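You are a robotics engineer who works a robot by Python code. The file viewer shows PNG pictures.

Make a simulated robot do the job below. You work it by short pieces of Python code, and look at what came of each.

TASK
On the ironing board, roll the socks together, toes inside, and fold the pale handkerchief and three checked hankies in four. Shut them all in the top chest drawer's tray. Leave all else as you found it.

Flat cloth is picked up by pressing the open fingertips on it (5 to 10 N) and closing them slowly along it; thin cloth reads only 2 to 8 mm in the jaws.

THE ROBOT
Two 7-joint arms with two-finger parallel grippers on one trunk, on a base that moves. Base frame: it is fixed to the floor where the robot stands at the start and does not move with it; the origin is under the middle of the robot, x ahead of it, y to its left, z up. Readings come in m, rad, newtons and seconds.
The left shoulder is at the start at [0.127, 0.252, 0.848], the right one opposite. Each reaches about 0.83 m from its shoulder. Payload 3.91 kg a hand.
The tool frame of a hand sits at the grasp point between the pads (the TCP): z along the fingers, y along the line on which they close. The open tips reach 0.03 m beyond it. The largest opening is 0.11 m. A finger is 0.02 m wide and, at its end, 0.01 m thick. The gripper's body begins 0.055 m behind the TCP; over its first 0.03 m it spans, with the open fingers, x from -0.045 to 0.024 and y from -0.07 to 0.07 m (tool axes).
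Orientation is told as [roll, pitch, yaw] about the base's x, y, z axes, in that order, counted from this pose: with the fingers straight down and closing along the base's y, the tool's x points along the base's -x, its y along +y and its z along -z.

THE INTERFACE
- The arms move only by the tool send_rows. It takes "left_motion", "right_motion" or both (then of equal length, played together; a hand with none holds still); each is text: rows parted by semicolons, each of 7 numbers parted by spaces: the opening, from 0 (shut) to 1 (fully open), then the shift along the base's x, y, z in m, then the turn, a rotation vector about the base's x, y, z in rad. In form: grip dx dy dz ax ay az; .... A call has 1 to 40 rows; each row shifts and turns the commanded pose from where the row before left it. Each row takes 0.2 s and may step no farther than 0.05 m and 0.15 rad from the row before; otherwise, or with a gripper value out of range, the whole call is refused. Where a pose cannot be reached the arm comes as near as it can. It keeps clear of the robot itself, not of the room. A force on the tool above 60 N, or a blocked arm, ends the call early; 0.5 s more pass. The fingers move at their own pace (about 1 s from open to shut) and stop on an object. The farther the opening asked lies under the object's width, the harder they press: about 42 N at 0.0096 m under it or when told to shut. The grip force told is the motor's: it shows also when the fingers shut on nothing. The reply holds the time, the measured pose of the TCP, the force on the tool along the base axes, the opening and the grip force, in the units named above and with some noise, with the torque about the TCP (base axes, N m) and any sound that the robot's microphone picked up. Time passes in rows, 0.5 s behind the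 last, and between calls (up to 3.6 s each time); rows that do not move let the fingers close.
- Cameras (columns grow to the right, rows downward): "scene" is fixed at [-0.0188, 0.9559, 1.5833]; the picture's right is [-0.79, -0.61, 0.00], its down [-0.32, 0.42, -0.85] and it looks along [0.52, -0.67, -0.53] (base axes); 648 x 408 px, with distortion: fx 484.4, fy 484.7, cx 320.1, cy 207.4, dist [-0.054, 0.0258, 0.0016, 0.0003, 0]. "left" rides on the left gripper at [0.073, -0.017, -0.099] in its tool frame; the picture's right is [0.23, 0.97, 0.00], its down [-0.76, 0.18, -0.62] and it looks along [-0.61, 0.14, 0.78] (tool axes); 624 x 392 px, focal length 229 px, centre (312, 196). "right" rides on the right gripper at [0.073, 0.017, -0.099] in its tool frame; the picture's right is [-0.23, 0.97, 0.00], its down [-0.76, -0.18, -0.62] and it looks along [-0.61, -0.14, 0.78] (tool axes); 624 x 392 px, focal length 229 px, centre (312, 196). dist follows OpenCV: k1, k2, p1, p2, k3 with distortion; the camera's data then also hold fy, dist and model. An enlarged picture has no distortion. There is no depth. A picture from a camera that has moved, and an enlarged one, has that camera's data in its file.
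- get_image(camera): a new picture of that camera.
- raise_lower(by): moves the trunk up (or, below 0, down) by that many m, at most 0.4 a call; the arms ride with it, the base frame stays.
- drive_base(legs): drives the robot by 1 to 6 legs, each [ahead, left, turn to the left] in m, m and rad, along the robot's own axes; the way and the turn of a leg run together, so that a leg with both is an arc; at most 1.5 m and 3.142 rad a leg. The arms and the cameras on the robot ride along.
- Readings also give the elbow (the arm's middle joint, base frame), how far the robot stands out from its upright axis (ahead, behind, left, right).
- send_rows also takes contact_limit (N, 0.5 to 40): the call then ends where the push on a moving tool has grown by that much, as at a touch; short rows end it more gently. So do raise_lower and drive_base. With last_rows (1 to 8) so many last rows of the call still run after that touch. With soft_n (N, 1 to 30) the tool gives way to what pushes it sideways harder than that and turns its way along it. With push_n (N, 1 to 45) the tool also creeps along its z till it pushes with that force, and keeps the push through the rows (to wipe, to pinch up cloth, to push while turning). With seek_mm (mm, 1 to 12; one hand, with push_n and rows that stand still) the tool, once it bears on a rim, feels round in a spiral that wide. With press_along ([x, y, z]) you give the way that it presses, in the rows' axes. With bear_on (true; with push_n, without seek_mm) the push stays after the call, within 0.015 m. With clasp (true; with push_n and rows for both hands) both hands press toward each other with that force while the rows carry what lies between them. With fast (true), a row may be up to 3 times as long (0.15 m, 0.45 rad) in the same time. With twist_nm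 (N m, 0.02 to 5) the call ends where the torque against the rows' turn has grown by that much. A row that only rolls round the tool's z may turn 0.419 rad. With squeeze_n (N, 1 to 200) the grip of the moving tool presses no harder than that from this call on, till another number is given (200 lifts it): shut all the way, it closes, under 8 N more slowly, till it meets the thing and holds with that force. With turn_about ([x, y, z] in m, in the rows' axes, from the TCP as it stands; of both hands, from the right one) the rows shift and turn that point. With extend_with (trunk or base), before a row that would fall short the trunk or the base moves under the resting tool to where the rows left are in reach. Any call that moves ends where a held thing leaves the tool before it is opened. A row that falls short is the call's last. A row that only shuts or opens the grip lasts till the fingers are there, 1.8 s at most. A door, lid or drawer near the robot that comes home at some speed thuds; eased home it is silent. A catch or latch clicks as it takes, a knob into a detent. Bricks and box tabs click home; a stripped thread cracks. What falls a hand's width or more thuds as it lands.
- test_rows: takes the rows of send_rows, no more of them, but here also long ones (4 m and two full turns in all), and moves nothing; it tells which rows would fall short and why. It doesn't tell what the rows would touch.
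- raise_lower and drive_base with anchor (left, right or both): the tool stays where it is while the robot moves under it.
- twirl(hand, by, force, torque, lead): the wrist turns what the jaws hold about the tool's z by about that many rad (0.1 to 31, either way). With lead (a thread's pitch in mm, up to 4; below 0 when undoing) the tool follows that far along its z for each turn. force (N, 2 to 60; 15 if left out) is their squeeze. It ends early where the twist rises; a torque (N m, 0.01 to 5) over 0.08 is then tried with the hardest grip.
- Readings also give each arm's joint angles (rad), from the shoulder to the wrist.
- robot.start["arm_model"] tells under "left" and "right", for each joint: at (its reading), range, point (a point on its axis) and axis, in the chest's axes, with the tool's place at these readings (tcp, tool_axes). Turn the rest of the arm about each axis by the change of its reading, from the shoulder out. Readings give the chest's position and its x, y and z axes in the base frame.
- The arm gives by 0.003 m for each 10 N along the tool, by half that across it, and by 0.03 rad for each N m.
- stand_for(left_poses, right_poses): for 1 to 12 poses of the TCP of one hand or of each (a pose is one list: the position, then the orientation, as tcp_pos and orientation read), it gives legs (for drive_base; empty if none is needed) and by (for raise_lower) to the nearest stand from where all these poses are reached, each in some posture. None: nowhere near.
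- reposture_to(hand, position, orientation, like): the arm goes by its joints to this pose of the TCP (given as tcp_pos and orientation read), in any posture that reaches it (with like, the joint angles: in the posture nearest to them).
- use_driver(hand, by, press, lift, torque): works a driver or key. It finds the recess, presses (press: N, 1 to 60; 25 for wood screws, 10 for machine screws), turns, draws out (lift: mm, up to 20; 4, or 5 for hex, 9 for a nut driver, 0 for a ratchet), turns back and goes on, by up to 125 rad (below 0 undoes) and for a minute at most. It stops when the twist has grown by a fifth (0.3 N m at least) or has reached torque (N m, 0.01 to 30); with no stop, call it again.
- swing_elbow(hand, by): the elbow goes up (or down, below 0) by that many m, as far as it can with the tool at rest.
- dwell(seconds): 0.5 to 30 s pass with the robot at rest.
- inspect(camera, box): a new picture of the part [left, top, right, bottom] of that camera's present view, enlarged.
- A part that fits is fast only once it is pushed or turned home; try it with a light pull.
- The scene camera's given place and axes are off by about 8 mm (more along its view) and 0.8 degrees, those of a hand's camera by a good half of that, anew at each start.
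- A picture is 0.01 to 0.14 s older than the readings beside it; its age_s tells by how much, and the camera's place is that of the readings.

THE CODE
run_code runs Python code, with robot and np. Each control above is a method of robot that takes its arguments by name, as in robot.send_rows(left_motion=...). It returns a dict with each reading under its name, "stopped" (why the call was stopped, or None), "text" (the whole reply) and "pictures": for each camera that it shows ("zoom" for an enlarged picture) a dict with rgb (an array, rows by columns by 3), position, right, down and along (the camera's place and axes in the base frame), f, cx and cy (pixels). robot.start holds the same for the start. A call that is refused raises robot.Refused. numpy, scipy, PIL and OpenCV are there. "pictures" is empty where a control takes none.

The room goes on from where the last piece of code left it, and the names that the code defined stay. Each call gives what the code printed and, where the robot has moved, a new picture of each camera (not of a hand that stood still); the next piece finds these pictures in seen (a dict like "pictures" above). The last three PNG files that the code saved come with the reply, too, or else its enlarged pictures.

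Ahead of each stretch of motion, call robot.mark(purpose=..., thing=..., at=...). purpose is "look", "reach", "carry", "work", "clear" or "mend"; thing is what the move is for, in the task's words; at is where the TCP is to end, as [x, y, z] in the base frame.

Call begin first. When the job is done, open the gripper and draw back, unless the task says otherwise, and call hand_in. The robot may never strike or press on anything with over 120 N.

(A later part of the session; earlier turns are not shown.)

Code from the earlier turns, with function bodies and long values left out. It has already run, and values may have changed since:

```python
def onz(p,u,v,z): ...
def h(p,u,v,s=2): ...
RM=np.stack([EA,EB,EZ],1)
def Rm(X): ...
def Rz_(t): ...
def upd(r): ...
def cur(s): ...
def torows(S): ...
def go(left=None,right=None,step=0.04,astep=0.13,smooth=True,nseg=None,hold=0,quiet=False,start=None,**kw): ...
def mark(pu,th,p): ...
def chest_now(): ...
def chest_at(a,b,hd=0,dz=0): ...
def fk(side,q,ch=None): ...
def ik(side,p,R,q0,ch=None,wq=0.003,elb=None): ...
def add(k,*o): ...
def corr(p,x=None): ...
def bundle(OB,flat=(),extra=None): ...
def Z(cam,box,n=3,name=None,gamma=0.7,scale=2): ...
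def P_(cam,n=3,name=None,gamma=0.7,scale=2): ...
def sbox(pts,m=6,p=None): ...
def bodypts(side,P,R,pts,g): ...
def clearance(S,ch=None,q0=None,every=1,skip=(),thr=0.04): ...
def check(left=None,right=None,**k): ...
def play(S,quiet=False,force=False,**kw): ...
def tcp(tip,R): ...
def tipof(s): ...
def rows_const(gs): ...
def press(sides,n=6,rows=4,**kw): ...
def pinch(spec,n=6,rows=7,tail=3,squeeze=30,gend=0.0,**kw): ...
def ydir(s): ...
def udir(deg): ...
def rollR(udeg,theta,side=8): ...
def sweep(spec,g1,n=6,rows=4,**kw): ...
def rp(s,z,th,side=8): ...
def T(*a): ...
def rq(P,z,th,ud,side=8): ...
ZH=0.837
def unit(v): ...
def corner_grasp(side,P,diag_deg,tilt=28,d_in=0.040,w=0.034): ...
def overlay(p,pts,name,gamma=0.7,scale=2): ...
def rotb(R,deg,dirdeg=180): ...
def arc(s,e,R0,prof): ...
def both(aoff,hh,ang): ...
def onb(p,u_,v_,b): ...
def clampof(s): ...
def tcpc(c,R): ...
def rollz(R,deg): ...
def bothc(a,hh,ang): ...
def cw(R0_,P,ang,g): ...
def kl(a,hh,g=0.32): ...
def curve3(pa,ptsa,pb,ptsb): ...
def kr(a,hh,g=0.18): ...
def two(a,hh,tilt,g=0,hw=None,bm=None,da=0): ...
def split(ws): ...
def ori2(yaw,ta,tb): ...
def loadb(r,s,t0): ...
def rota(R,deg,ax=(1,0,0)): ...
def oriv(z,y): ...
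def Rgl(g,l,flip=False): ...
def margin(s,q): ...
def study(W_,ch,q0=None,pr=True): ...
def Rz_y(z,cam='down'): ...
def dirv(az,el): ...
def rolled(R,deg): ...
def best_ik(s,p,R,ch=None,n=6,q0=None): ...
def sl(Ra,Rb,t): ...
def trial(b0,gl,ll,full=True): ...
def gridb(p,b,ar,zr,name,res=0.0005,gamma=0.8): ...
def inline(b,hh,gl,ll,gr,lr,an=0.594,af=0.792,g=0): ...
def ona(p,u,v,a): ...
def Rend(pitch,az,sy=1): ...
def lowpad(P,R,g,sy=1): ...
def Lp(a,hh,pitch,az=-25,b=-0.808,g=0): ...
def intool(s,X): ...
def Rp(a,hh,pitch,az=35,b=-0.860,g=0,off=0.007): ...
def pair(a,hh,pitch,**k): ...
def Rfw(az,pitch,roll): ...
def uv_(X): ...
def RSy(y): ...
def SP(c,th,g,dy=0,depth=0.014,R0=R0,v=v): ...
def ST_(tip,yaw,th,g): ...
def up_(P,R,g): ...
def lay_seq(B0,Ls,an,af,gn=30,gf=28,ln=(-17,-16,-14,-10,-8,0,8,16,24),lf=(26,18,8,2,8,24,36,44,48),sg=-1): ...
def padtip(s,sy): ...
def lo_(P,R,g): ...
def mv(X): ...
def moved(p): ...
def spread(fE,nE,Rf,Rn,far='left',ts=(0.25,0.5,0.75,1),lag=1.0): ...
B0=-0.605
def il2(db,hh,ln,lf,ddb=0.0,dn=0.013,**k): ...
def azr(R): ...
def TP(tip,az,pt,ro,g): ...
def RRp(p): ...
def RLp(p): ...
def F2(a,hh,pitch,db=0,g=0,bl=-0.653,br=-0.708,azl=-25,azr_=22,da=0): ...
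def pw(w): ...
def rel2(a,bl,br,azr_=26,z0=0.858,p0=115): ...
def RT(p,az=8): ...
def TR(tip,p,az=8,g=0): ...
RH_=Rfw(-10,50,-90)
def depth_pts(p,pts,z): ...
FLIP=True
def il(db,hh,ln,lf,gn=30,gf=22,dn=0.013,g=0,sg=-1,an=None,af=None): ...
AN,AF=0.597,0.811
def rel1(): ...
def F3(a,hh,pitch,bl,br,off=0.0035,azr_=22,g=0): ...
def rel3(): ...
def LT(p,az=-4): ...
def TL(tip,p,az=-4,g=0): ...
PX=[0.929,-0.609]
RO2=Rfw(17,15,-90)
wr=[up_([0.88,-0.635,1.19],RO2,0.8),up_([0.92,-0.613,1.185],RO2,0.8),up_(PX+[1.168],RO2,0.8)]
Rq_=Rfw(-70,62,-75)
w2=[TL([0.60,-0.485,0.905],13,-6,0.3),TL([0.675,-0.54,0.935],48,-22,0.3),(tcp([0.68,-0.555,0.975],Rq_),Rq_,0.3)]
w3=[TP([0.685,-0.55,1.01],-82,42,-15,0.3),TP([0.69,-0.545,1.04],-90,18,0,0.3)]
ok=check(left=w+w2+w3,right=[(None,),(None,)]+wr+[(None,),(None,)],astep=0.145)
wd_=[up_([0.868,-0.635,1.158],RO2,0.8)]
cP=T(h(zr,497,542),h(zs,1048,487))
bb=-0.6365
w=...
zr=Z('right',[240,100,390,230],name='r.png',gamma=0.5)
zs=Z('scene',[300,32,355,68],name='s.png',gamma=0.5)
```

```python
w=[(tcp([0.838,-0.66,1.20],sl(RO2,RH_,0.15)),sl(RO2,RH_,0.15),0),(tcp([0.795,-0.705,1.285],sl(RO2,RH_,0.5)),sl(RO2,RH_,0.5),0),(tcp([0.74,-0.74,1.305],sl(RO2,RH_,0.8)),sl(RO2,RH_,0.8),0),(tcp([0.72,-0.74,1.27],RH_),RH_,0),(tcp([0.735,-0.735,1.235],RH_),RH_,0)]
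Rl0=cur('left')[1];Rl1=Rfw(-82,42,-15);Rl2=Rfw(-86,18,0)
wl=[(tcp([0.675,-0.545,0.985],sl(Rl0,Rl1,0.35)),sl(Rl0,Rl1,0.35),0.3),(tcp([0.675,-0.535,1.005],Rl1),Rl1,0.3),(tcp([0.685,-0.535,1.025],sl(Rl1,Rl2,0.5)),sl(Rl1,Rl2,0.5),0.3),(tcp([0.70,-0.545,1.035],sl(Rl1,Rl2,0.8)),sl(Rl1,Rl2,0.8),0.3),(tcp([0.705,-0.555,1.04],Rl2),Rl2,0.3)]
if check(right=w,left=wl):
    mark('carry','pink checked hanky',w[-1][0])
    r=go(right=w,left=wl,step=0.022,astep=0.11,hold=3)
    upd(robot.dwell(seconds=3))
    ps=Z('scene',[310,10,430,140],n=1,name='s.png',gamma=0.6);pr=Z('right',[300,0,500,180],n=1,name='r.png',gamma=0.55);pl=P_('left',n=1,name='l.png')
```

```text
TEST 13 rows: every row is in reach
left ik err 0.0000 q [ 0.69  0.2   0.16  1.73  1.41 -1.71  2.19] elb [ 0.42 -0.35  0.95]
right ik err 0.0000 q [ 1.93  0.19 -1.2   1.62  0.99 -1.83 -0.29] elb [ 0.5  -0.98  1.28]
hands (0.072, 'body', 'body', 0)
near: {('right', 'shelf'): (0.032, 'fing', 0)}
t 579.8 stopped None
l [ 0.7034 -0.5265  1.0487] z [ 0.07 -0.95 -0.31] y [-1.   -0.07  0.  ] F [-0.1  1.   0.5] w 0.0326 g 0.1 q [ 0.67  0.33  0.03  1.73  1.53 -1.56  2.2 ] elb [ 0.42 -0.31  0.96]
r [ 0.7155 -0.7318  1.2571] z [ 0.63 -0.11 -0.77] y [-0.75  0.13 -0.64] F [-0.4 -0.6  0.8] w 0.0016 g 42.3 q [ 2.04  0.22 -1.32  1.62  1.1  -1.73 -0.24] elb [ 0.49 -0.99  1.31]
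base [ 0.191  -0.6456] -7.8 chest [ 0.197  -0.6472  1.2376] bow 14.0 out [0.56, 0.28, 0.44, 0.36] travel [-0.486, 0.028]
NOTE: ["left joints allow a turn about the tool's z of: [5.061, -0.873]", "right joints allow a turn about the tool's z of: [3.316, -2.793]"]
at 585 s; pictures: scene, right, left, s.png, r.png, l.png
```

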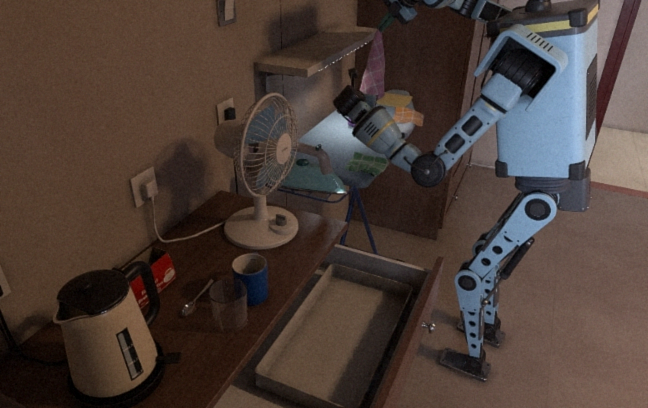

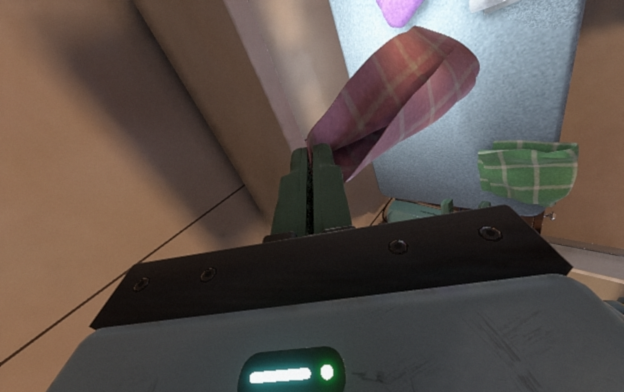

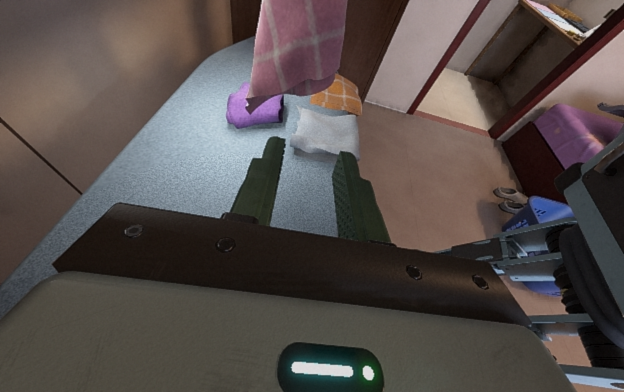

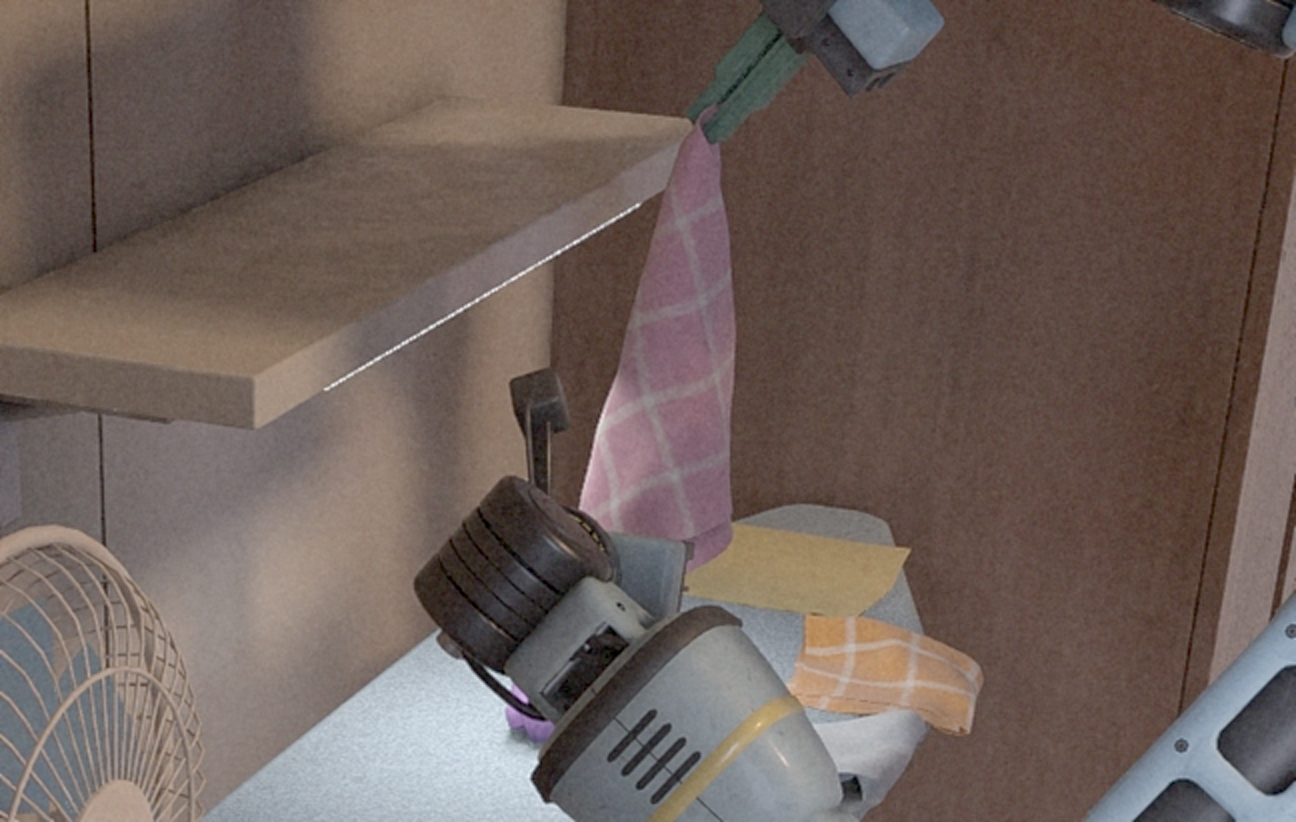

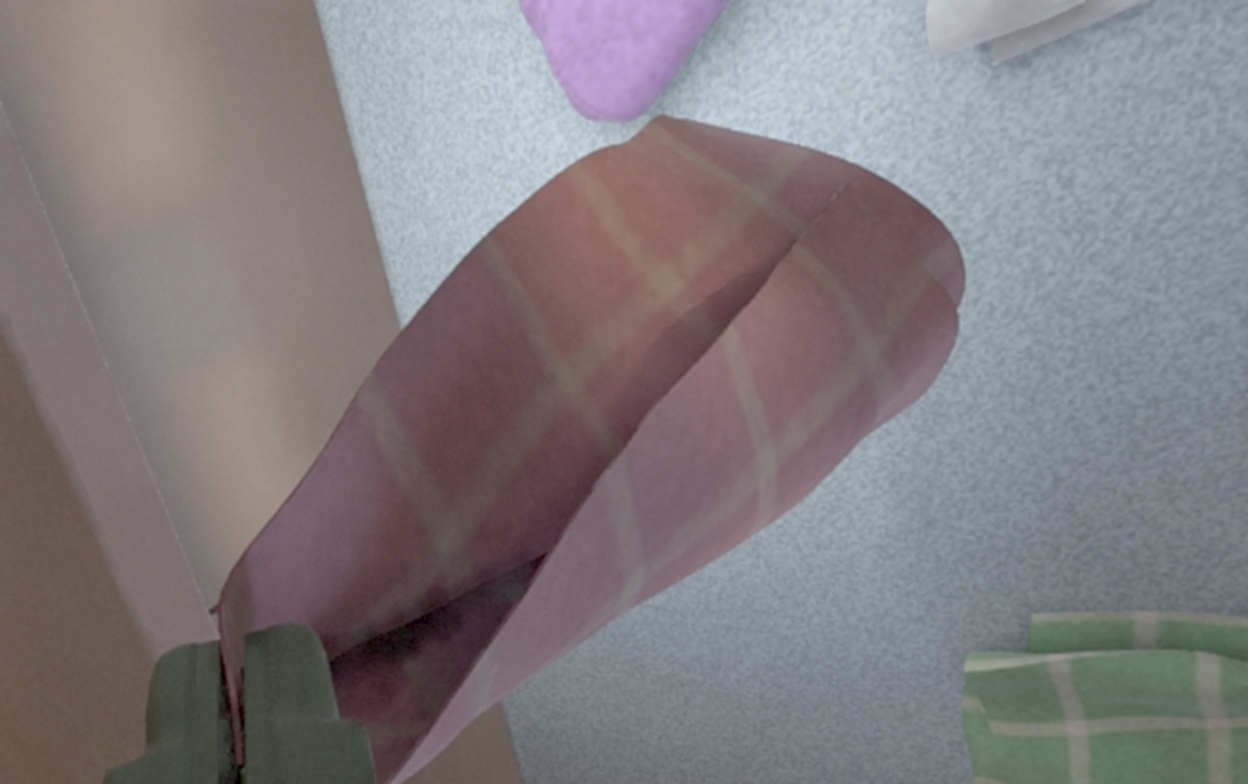

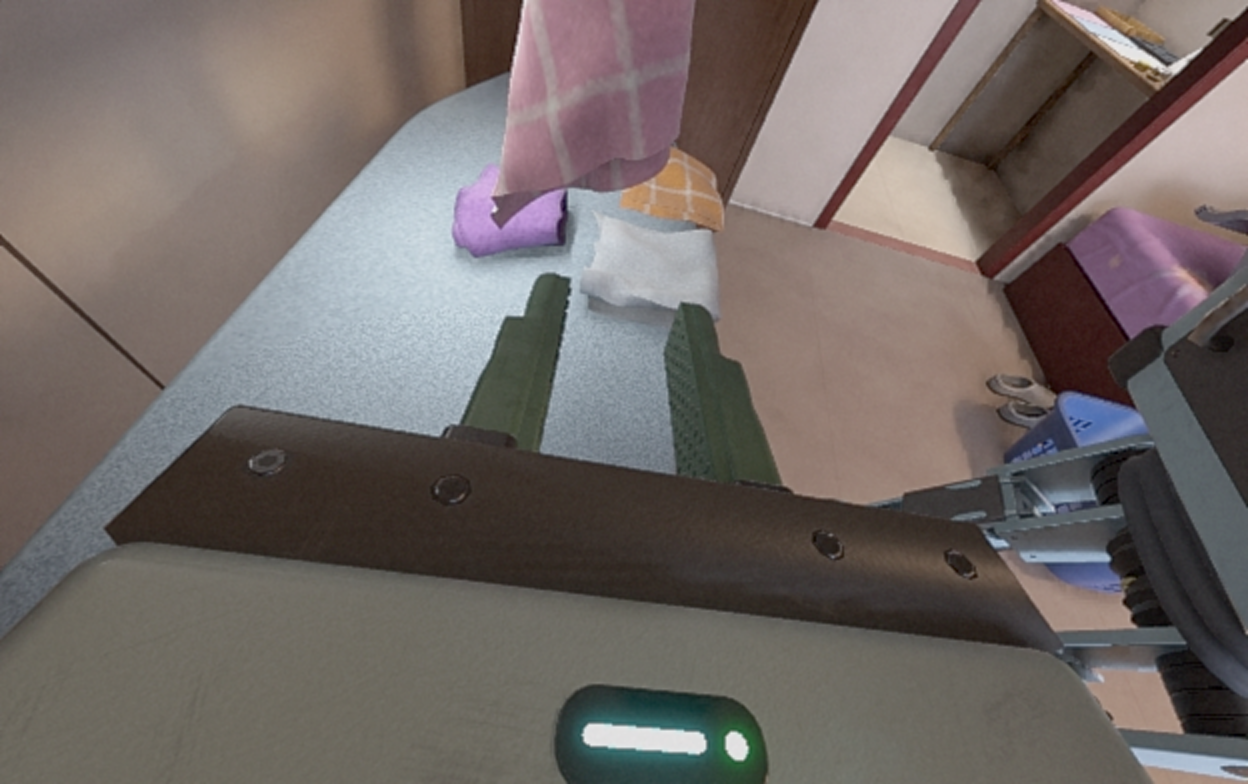

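```python
zr=Z('right',[380,0,500,125],name='r.png',gamma=0.5);zl=Z('left',[225,0,365,135],name='l.png',gamma=0.6)
print('edge B',[(Rm(onz(pr,u/2,v/2,z)).round(3)) for (u,v),z in (((662,117),1.045),((655,130),1.06),((575,162),1.10),((490,240),1.145),((370,385),1.19))])
print('stripe1',[(Rm(onz(pr,u/2,v/2,z)).round(3)) for (u,v),z in (((655,130),1.06),((755,200),1.045),((800,228),1.04))])
print('stripe2',[(Rm(onz(pr,u/2,v/2,z)).round(3)) for (u,v),z in (((575,162),1.10),((665,290),1.09))])
print('bottom',[(Rm(onz(pr,u/2,v/2,z)).round(3)) for (u,v),z in (((690,120),1.03),((800,150),1.015),((900,200),1.0),((965,270),0.99))])
```

```text
edge B [array([ 0.742, -0.775,  1.045]), array([ 0.738, -0.773,  1.06 ]), array([ 0.737, -0.776,  1.1  ]), array([ 0.732, -0.772,  1.145]), array([ 0.729, -0.763,  1.19 ])]
stripe1 [array([ 0.738, -0.773,  1.06 ]), array([ 0.725, -0.752,  1.045]), array([ 0.718, -0.743,  1.04 ])]
stripe2 [array([ 0.737, -0.776,  1.1  ]), array([ 0.728, -0.747,  1.09 ])]
bottom [array([ 0.742, -0.771,  1.03 ]), array([ 0.724, -0.756,  1.015]), array([ 0.708, -0.737,  1.   ]), array([ 0.697, -0.715,  0.99 ])]
at 585 s; pictures: r.png, l.png
```

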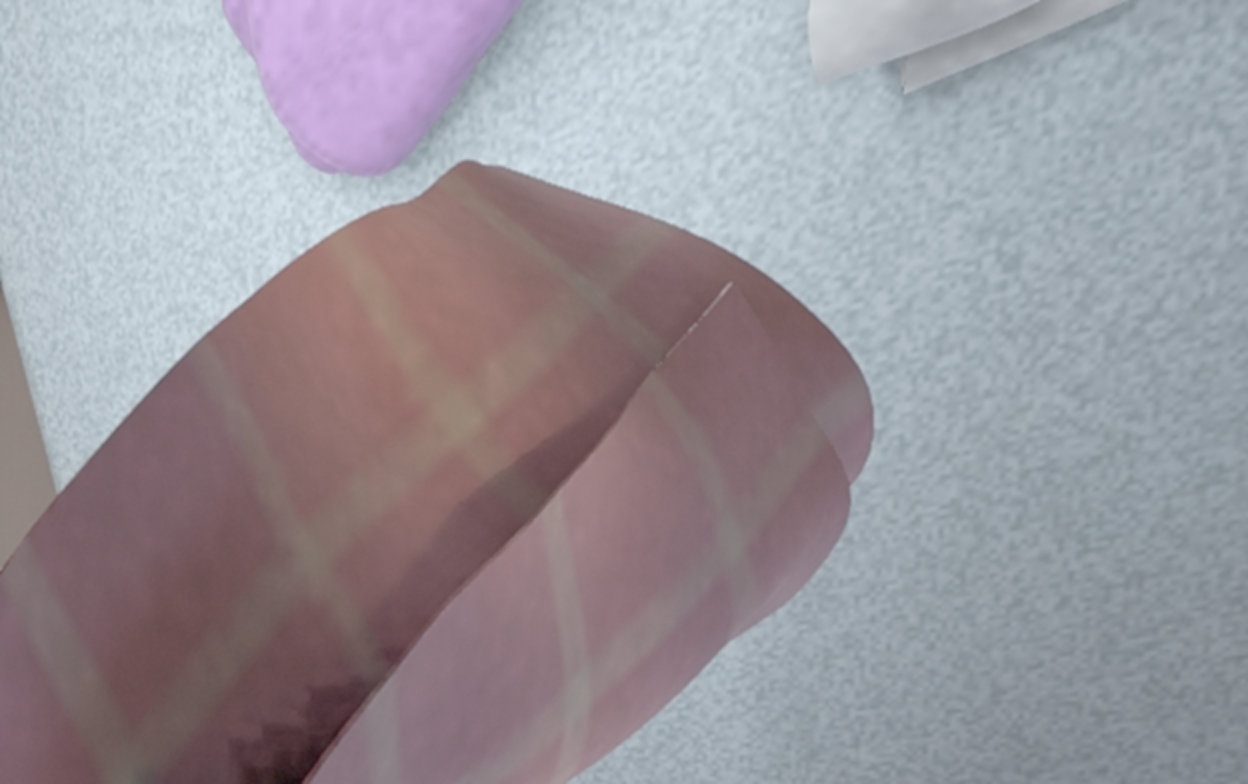

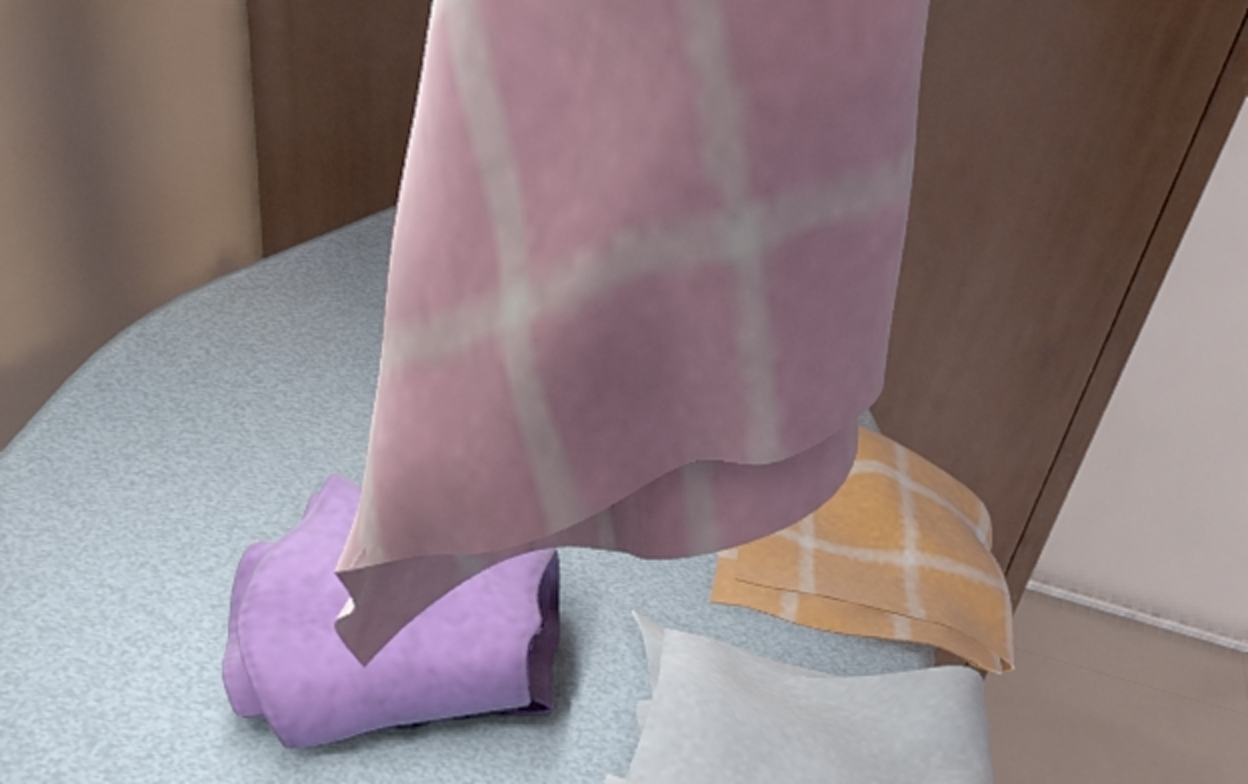

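```python
t0_=tipof('right');t1_=np.array([0.668,-0.705,1.235])
ts=[0.5-0.5*np.cos(np.pi*k/22) for k in range(1,23)]
wy=[TP(t0_*(1-t)+t1_*t,-10+122*t,50+2*t,-90,0) for t in ts]
t2_=tipof('left')
wl=[TP(t2_*(1-t)+np.array([0.708,-0.58,1.05])*t,-86-13*t,18+2*t,0,0.28) for t in ts]
if check(right=wy,left=wl,astep=0.149):
    mark('work','pink checked hanky',wy[-1][0])
    r=go(right=wy,left=wl,astep=0.149,smooth=False)
    upd(robot.dwell(seconds=1.5))
    zl=Z('left',[215,0,415,190],n=1,name='l.png',gamma=0.7);zr=Z('right',[330,0,500,160],n=1,name='r.png',gamma=0.55);zs=Z('scene',[350,15,430,115],n=1,name='s.png',gamma=0.6)
```

```text
TEST 24 rows: every row is in reach
left ik err 0.0000 q [ 0.85  0.31 -0.08  1.54  1.6  -1.71  2.11] elb [ 0.47 -0.33  0.99]
right ik err 0.0000 q [ 1.82  0.21 -0.96  1.16  1.94 -1.8  -2.53] elb [ 0.5  -0.99  1.25]
hands (0.227, 'cam', 'fing', 24)
near: {}
t 589.7 stopped None
l [ 0.7118 -0.5523  1.061 ] z [-0.14 -0.93 -0.34] y [-0.99  0.15  0.  ] F [0.  1.  0.5] w 0.0298 g 0.1 q [ 0.85  0.32 -0.08  1.53  1.6  -1.7   2.1 ] elb [ 0.47 -0.33  0.99]
r [ 0.675  -0.722   1.2593] z [-0.23  0.57 -0.79] y [ 0.3  -0.73 -0.61] F [0.  0.2 0.7] w 0.0016 g 42.3 q [ 1.83  0.22 -0.99  1.15  1.96 -1.79 -2.54] elb [ 0.5  -0.99  1.26]
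base [ 0.1911 -0.6456] -7.8 chest [ 0.1963 -0.647   1.2385] bow 13.8 out [0.62, 0.28, 0.42, 0.38] travel [-0.486, 0.028]
NOTE: ["left joints allow a turn about the tool's z of: [5.061, -0.873]", "right joints allow a turn about the tool's z of: [5.934, -0.524]"]
at 591 s; pictures: scene, right, left, l.png, r.png, s.png
```

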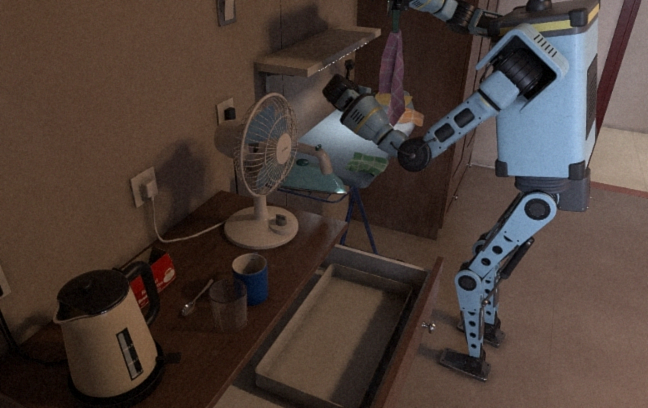

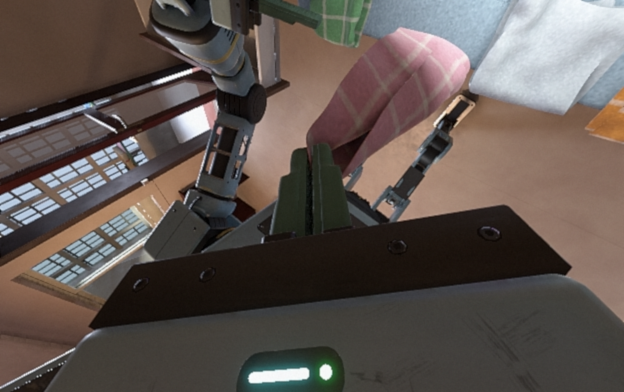

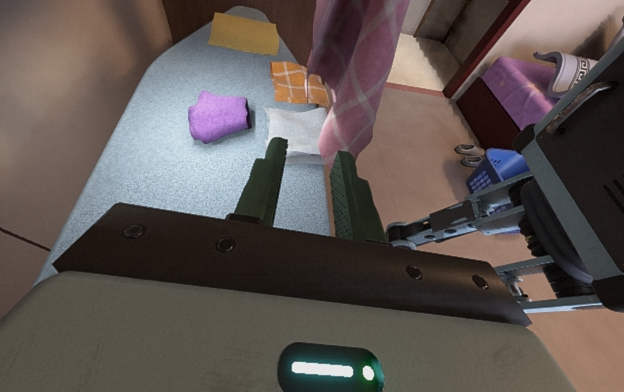

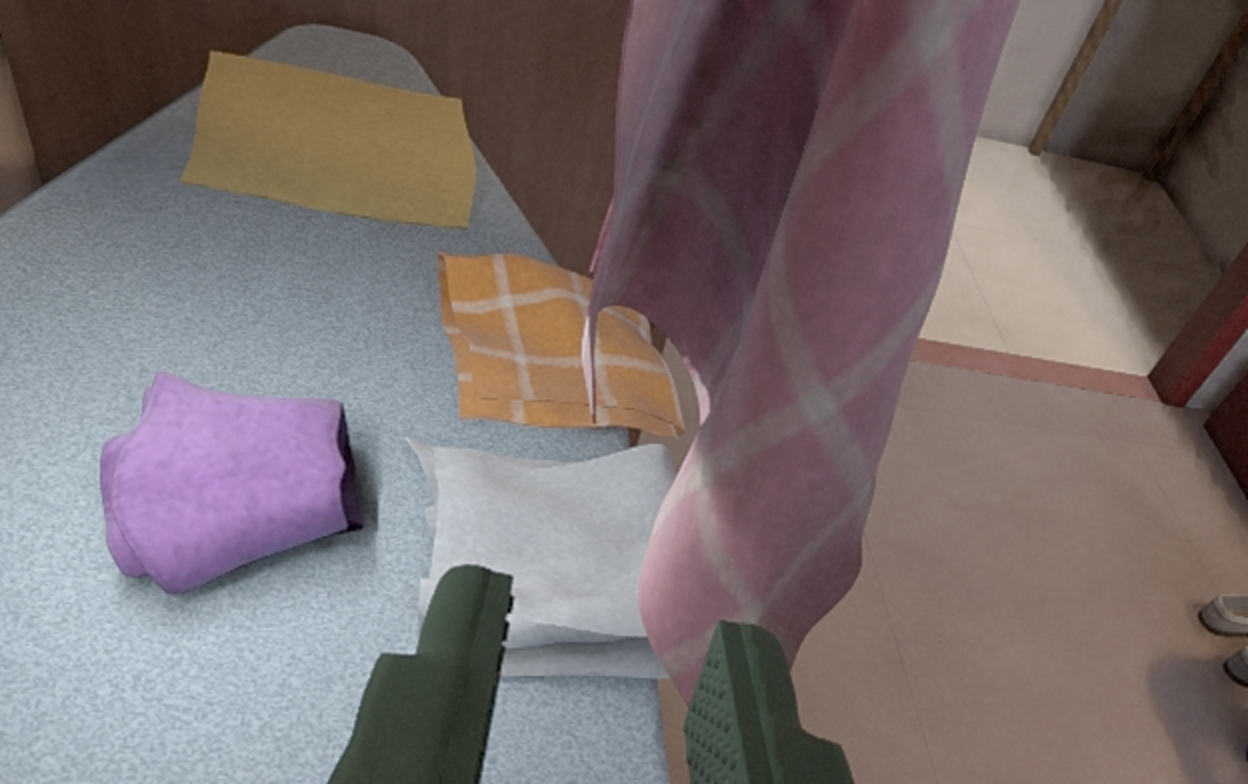

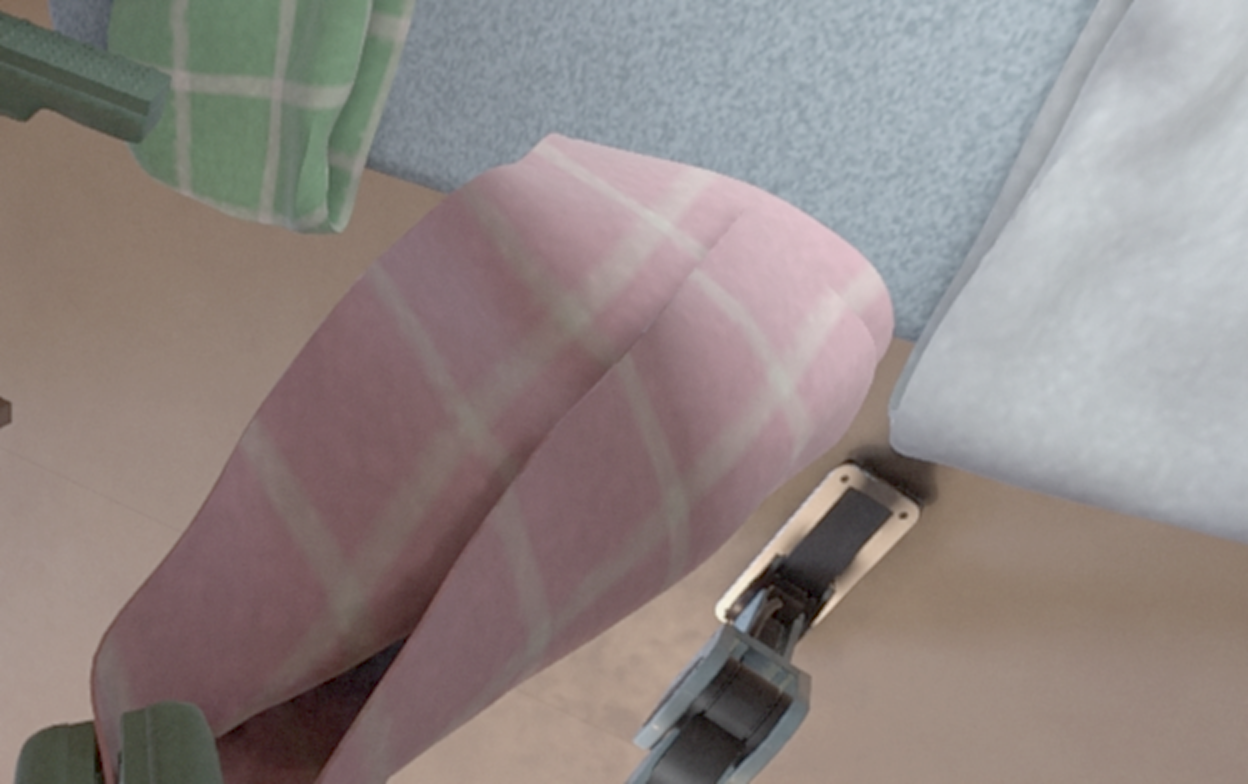

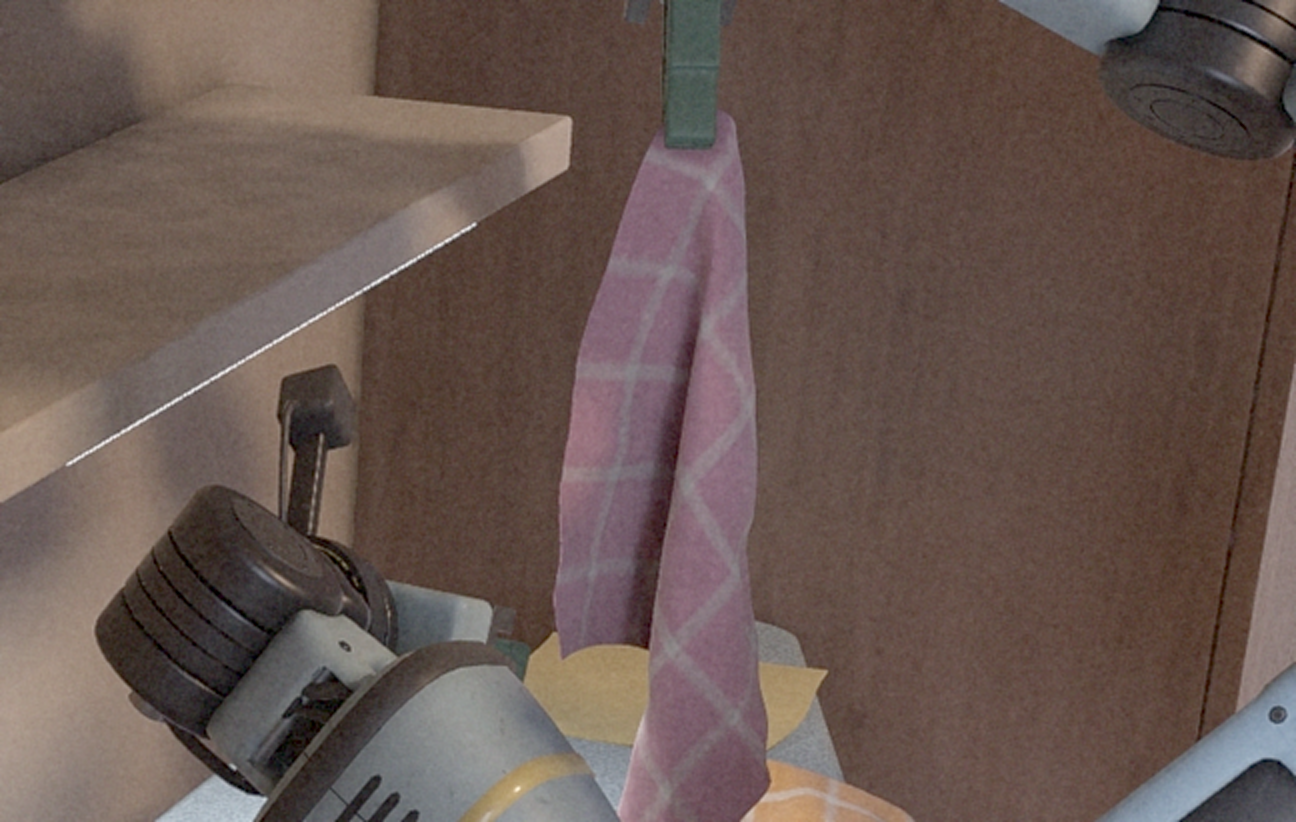

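```python
print('B',T(h(zl,594,422),h(zr,562,136),h(zs,562,657)))
print('bottom stripe end',T(h(zr,705,174),h(zs,582,648)))
print('cross',T(h(zr,660,222),h(zs,592,573)),'edge stripe',T(h(zr,543,148),h(zs,557,577)),T(h(zr,470,190),h(zs,562,476)))
```

```text
B (array([ 0.6968, -0.6718,  1.0236]), [0.0046, 0.0038, 0.0013])
bottom stripe end (array([ 0.6941, -0.7013,  1.0185]), [0.0019, 0.0019])
cross (array([ 0.693 , -0.7034,  1.0521]), [0.0018, 0.0018]) edge stripe (array([ 0.7004, -0.6772,  1.0566]), [0.0021, 0.0021]) (array([ 0.7027, -0.6805,  1.0997]), [0.0019, 0.0019])
at 591 s; pictures: none, as the robot has not moved
```

```python
RG_=Rfw(-98,25,0);zg=RM.T@RG_[:,2]
tg=np.array([0.696,-0.697,1.038])
mark('reach','pink checked hanky',tcp(tg,RG_))
w=[(tcp(tg-0.04*zg,RG_),RG_,0.27)]
if check(left=w+[(tcp(tg,RG_),RG_,0.26)]):
    r=go(left=w,step=0.022)
    zl=Z('left',[250,50,390,200],n=1,name='l.png',gamma=0.7);zr=Z('right',[330,0,500,160],n=1,name='r.png',gamma=0.55)
```

```text
TEST 4 rows: every row is in reach
left ik err 0.0000 q [ 0.88  0.15 -0.27  1.57  1.38 -1.56  2.22] elb [ 0.47 -0.39  0.99]
right ik err 0.0000 q [ 1.84  0.22 -0.99  1.15  1.96 -1.79 -2.54] elb [ 0.5  -0.99  1.26]
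hands (0.122, 'cam', 'fing', 4)
near: {}
t 592.6 stopped None
l [ 0.7052 -0.6348  1.0671] z [-0.13 -0.9  -0.42] y [-0.99  0.15 -0.  ] F [-0.2  1.4  0.2] w 0.0298 g 0.1 q [ 0.9   0.22 -0.23  1.58  1.44 -1.61  2.22] elb [ 0.48 -0.37  0.99]
r [ 0.6752 -0.7221  1.2593] z [-0.23  0.57 -0.79] y [ 0.3  -0.73 -0.61] F [-0.3 -0.2  0.8] w 0.0016 g 41.5 q [ 1.84  0.22 -0.99  1.15  1.96 -1.79 -2.54] elb [ 0.5  -0.99  1.26]
base [ 0.1911 -0.6456] -7.8 chest [ 0.1964 -0.6472  1.2385] bow 13.8 out [0.62, 0.28, 0.38, 0.38] travel [-0.486, 0.028]
NOTE: ["left joints allow a turn about the tool's z of: [5.236, -0.873]"]
at 593 s; pictures: scene, left, l.png, r.png
```

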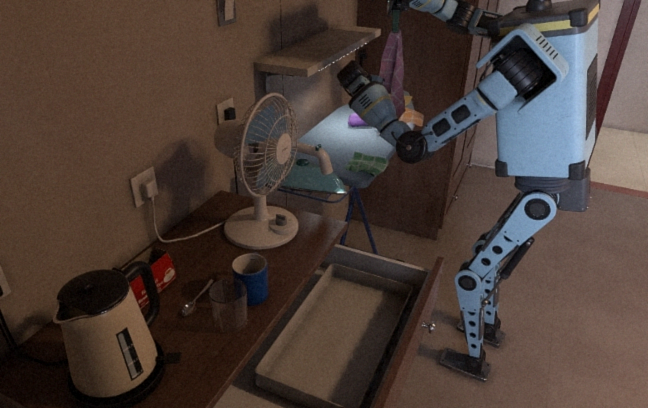

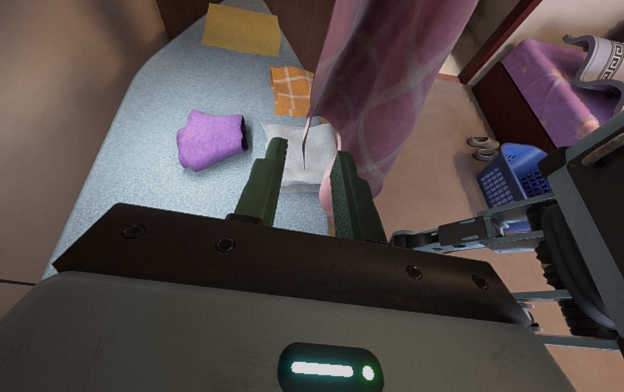

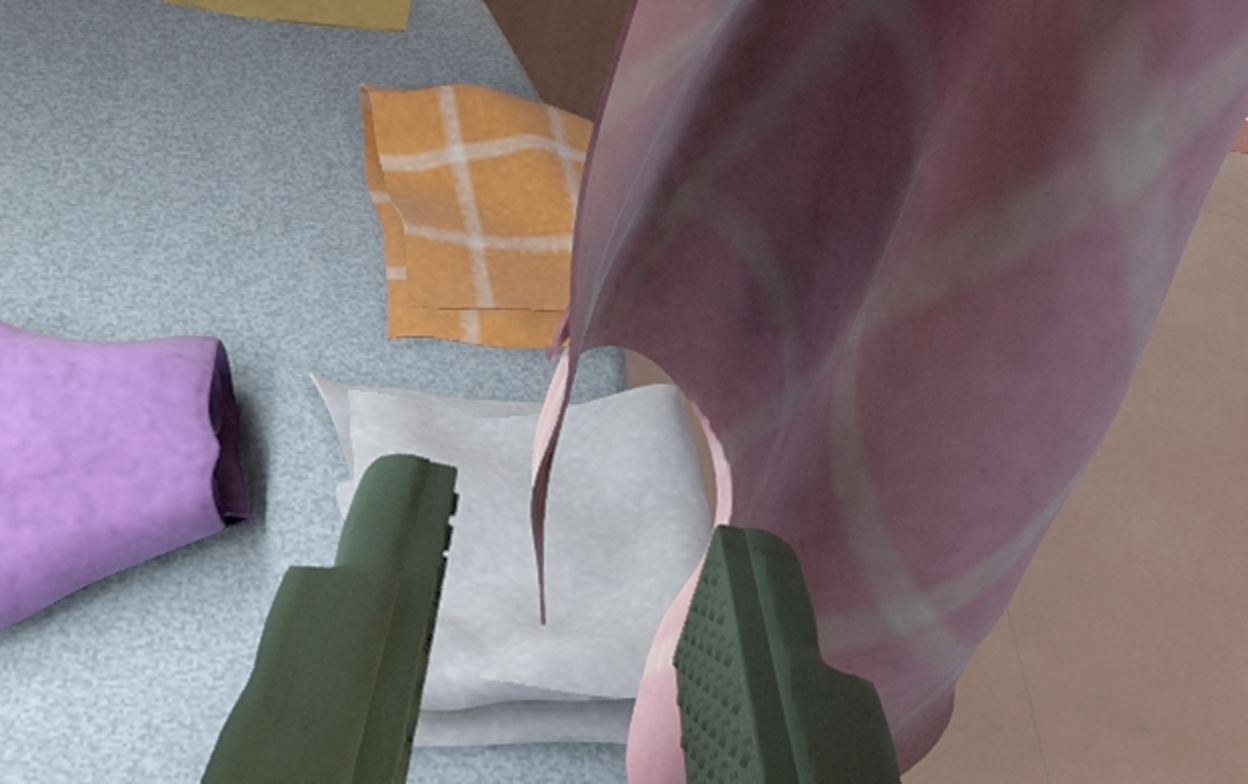

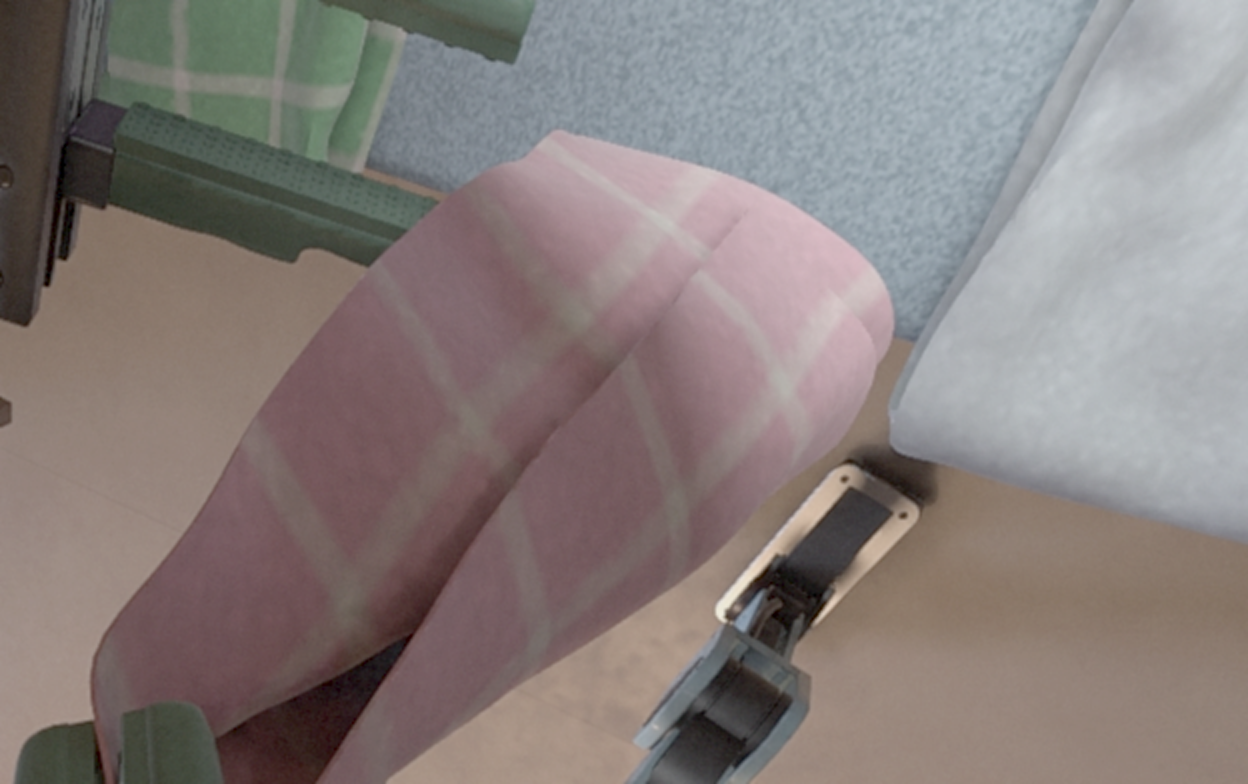

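```python
B_=T(h(zl,543,624),h(zr,562,133));bt=intool('left',B_[0]);print(B_,bt)
A_=T(h(zl,549,358),h(zr,748,208));at=intool('left',A_[0]);print(A_,at)
adv=np.array([bt[0]+0.0245,0,bt[2]+0.0155]);print(adv)
if at[2]>adv[2]+0.008:
    tg=tipof('left')+(RM.T@RG_)@(adv+[0,bt[1]*0.7,0])
    r=go(left=[(tcp(tg,RG_),RG_,0.24),(tcp(tg,RG_),RG_,0)],step=0.014,nseg=[0,2],hold=3)
    zl=Z('left',[250,70,390,210],n=1,name='l.png',gamma=0.7);zr=Z('right',[330,0,500,160],n=1,name='r.png',gamma=0.55)
    print(np.linalg.norm(tipof('left')-tipof('right')))
```

```text
(array([ 0.6986, -0.6716,  1.0271]), [0.0043, 0.0043]) [-0.0206  0.0012  0.0207]
(array([ 0.6977, -0.7159,  1.0355]), [0.0046, 0.0046]) [ 0.0055 -0.0045  0.057 ]
[0.0039 0.     0.0362]
t 595.4 stopped None
l [ 0.6996 -0.6687  1.0555] z [-0.12 -0.89 -0.43] y [-0.99  0.14  0.  ] F [0.2 1.1 0.4] w 0.0019 g 41.8 q [ 0.9   0.16 -0.28  1.58  1.38 -1.56  2.24] elb [ 0.48 -0.38  0.99]
r [ 0.6752 -0.7221  1.2593] z [-0.23  0.57 -0.79] y [ 0.3  -0.73 -0.61] F [-0.1 -0.1  0.7] w 0.0016 g 42.3 q [ 1.83  0.22 -0.99  1.15  1.96 -1.79 -2.54] elb [ 0.5  -0.99  1.26]
base [ 0.1911 -0.6456] -7.8 chest [ 0.1964 -0.6471  1.2385] bow 13.8 out [0.62, 0.28, 0.36, 0.38] travel [-0.486, 0.028]
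NOTE: ["left joints allow a turn about the tool's z of: [5.236, -0.873]"]
0.19517585382986571
at 596 s; pictures: scene, left, l.png, r.png
```

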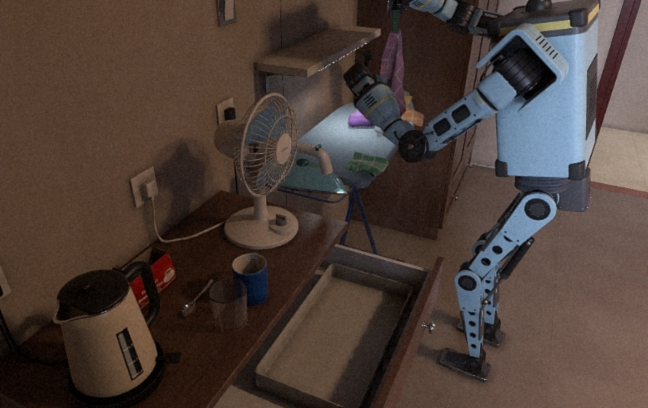

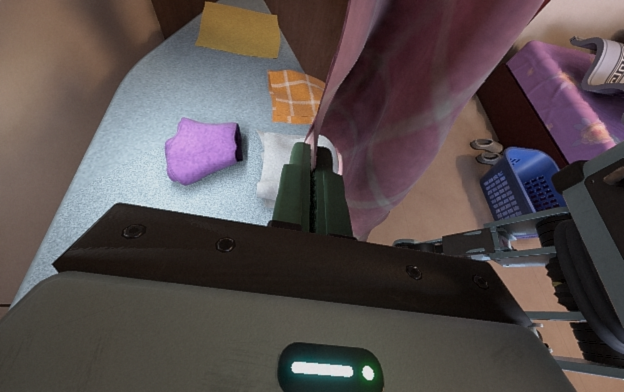

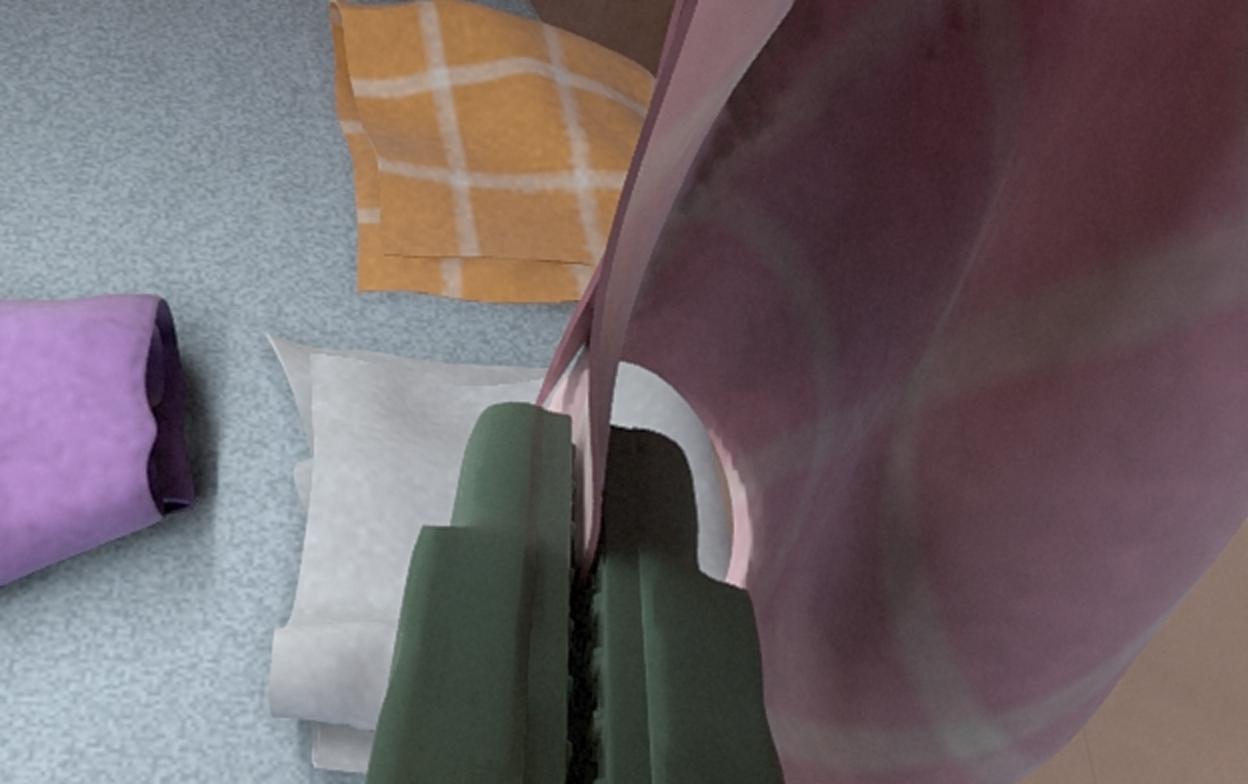

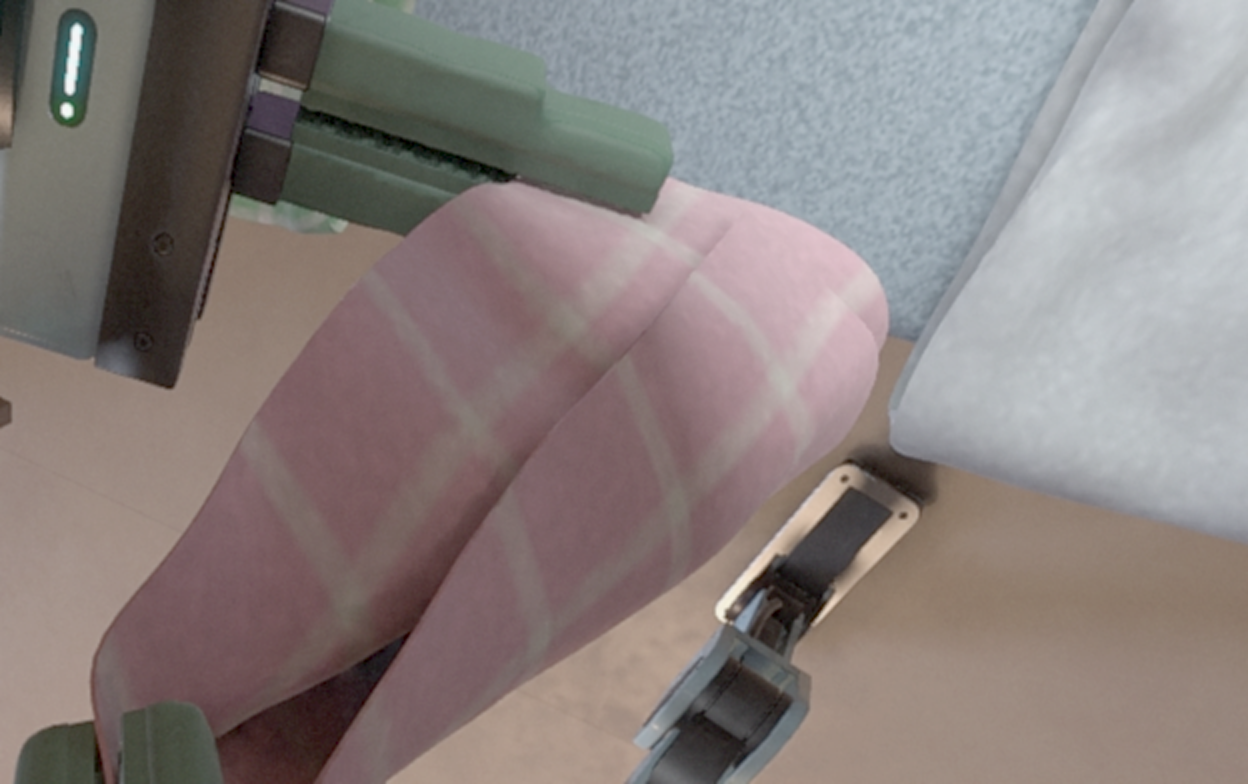

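```python
GN=42
def il(db,hh,ln,lf,gn=None,gf=22,dn=0.004,g=0,sg=-1,an=None,af=None):
    Rn,Rf=Rgl(gn or GN,sg*ln,FLIP),Rgl(gf,sg*lf)
    return (tcp([af or AF,B0+sg*db,ZH+hh],Rf),Rf,g),(tcp([an or AN,B0+sg*db,ZH+hh+dn],Rn),Rn,g)
F_,N_=spread([0.795,-0.62,1.105],[0.612,-0.62,1.112],Rgl(17,-26),Rgl(38,17,True))
AN,AF=0.614,0.809
p_=il(-0.022,0.24,-17,24)
F_.append(p_[0]);N_.append(p_[1])
lay=[il(0.02,0.192,-17,14),il(0.113,0.140,-14,8),il2(0.074,0.063,5,30),il2(0.029,0.022,27,46,dn=0)]
print(check(left=F_+[l[0] for l in lay],right=N_+[l[1] for l in lay]))
if check(left=F_,right=N_):
    mark('work','pink checked hanky',F_[-1][0])
    r=go(left=F_,right=N_,step=0.025,astep=0.1,hold=2)
    zr=Z('right',[230,0,430,200],n=1,name='r.png');zs=Z('scene',[325,75,415,165],n=1,name='s.png',gamma=0.6);pl=P_('left',n=1,name='l.png')
```

```text
TEST 29 rows: every row is in reach
left ik err 0.0000 q [ 0.89  0.4  -0.7   1.35  1.09 -0.87  0.68] elb [ 0.47 -0.32  1.  ]
right ik err 0.0000 q [ 1.48 -0.21 -2.    1.55  0.58 -1.77 -1.52] elb [ 0.49 -0.85  1.12]
hands (0.067, 'fore', 'body', 20)
near: {('left', 'green'): (0.027, 'body', 29), ('left', 'board'): (0.025, 'body', 29)}
True
TEST 18 rows: every row is in reach
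left ik err 0.0000 q [ 1.31  0.47 -0.69  1.6   0.99 -1.6   0.98] elb [ 0.54 -0.31  1.11]
right ik err 0.0000 q [ 1.75  0.06 -1.51  2.02  0.76 -1.58 -1.24] elb [ 0.51 -0.93  1.21]
hands (0.074, 'fore', 'body', 18)
near: {}
t 601.0 stopped None
l [ 0.7975 -0.5709  1.1027] z [ 0.37 -0.38 -0.85] y [-0.    0.91 -0.41] F [-0.2  1.2  0. ] w 0.0019 g 42.0 q [ 1.3   0.46 -0.68  1.6   0.98 -1.6   0.97] elb [ 0.54 -0.31  1.1 ]
r [ 0.5934 -0.5894  1.1017] z [ 0.67  0.22 -0.71] y [ 0.01 -0.96 -0.29] F [-0.1  0.1  0.9] w 0.0016 g 42.3 q [ 1.78  0.07 -1.54  2.02  0.78 -1.54 -1.21] elb [ 0.51 -0.94  1.23]
base [ 0.1911 -0.6456] -7.8 chest [ 0.1959 -0.6463  1.2389] bow 13.7 out [0.61, 0.28, 0.46, 0.32] travel [-0.486, 0.028]
NOTE: ["left joints allow a turn about the tool's z of: [4.014, -2.618]", "right joints allow a turn about the tool's z of: [3.142, -2.269]"]
at 603 s; pictures: scene, right, left, r.png, s.png, l.png
```

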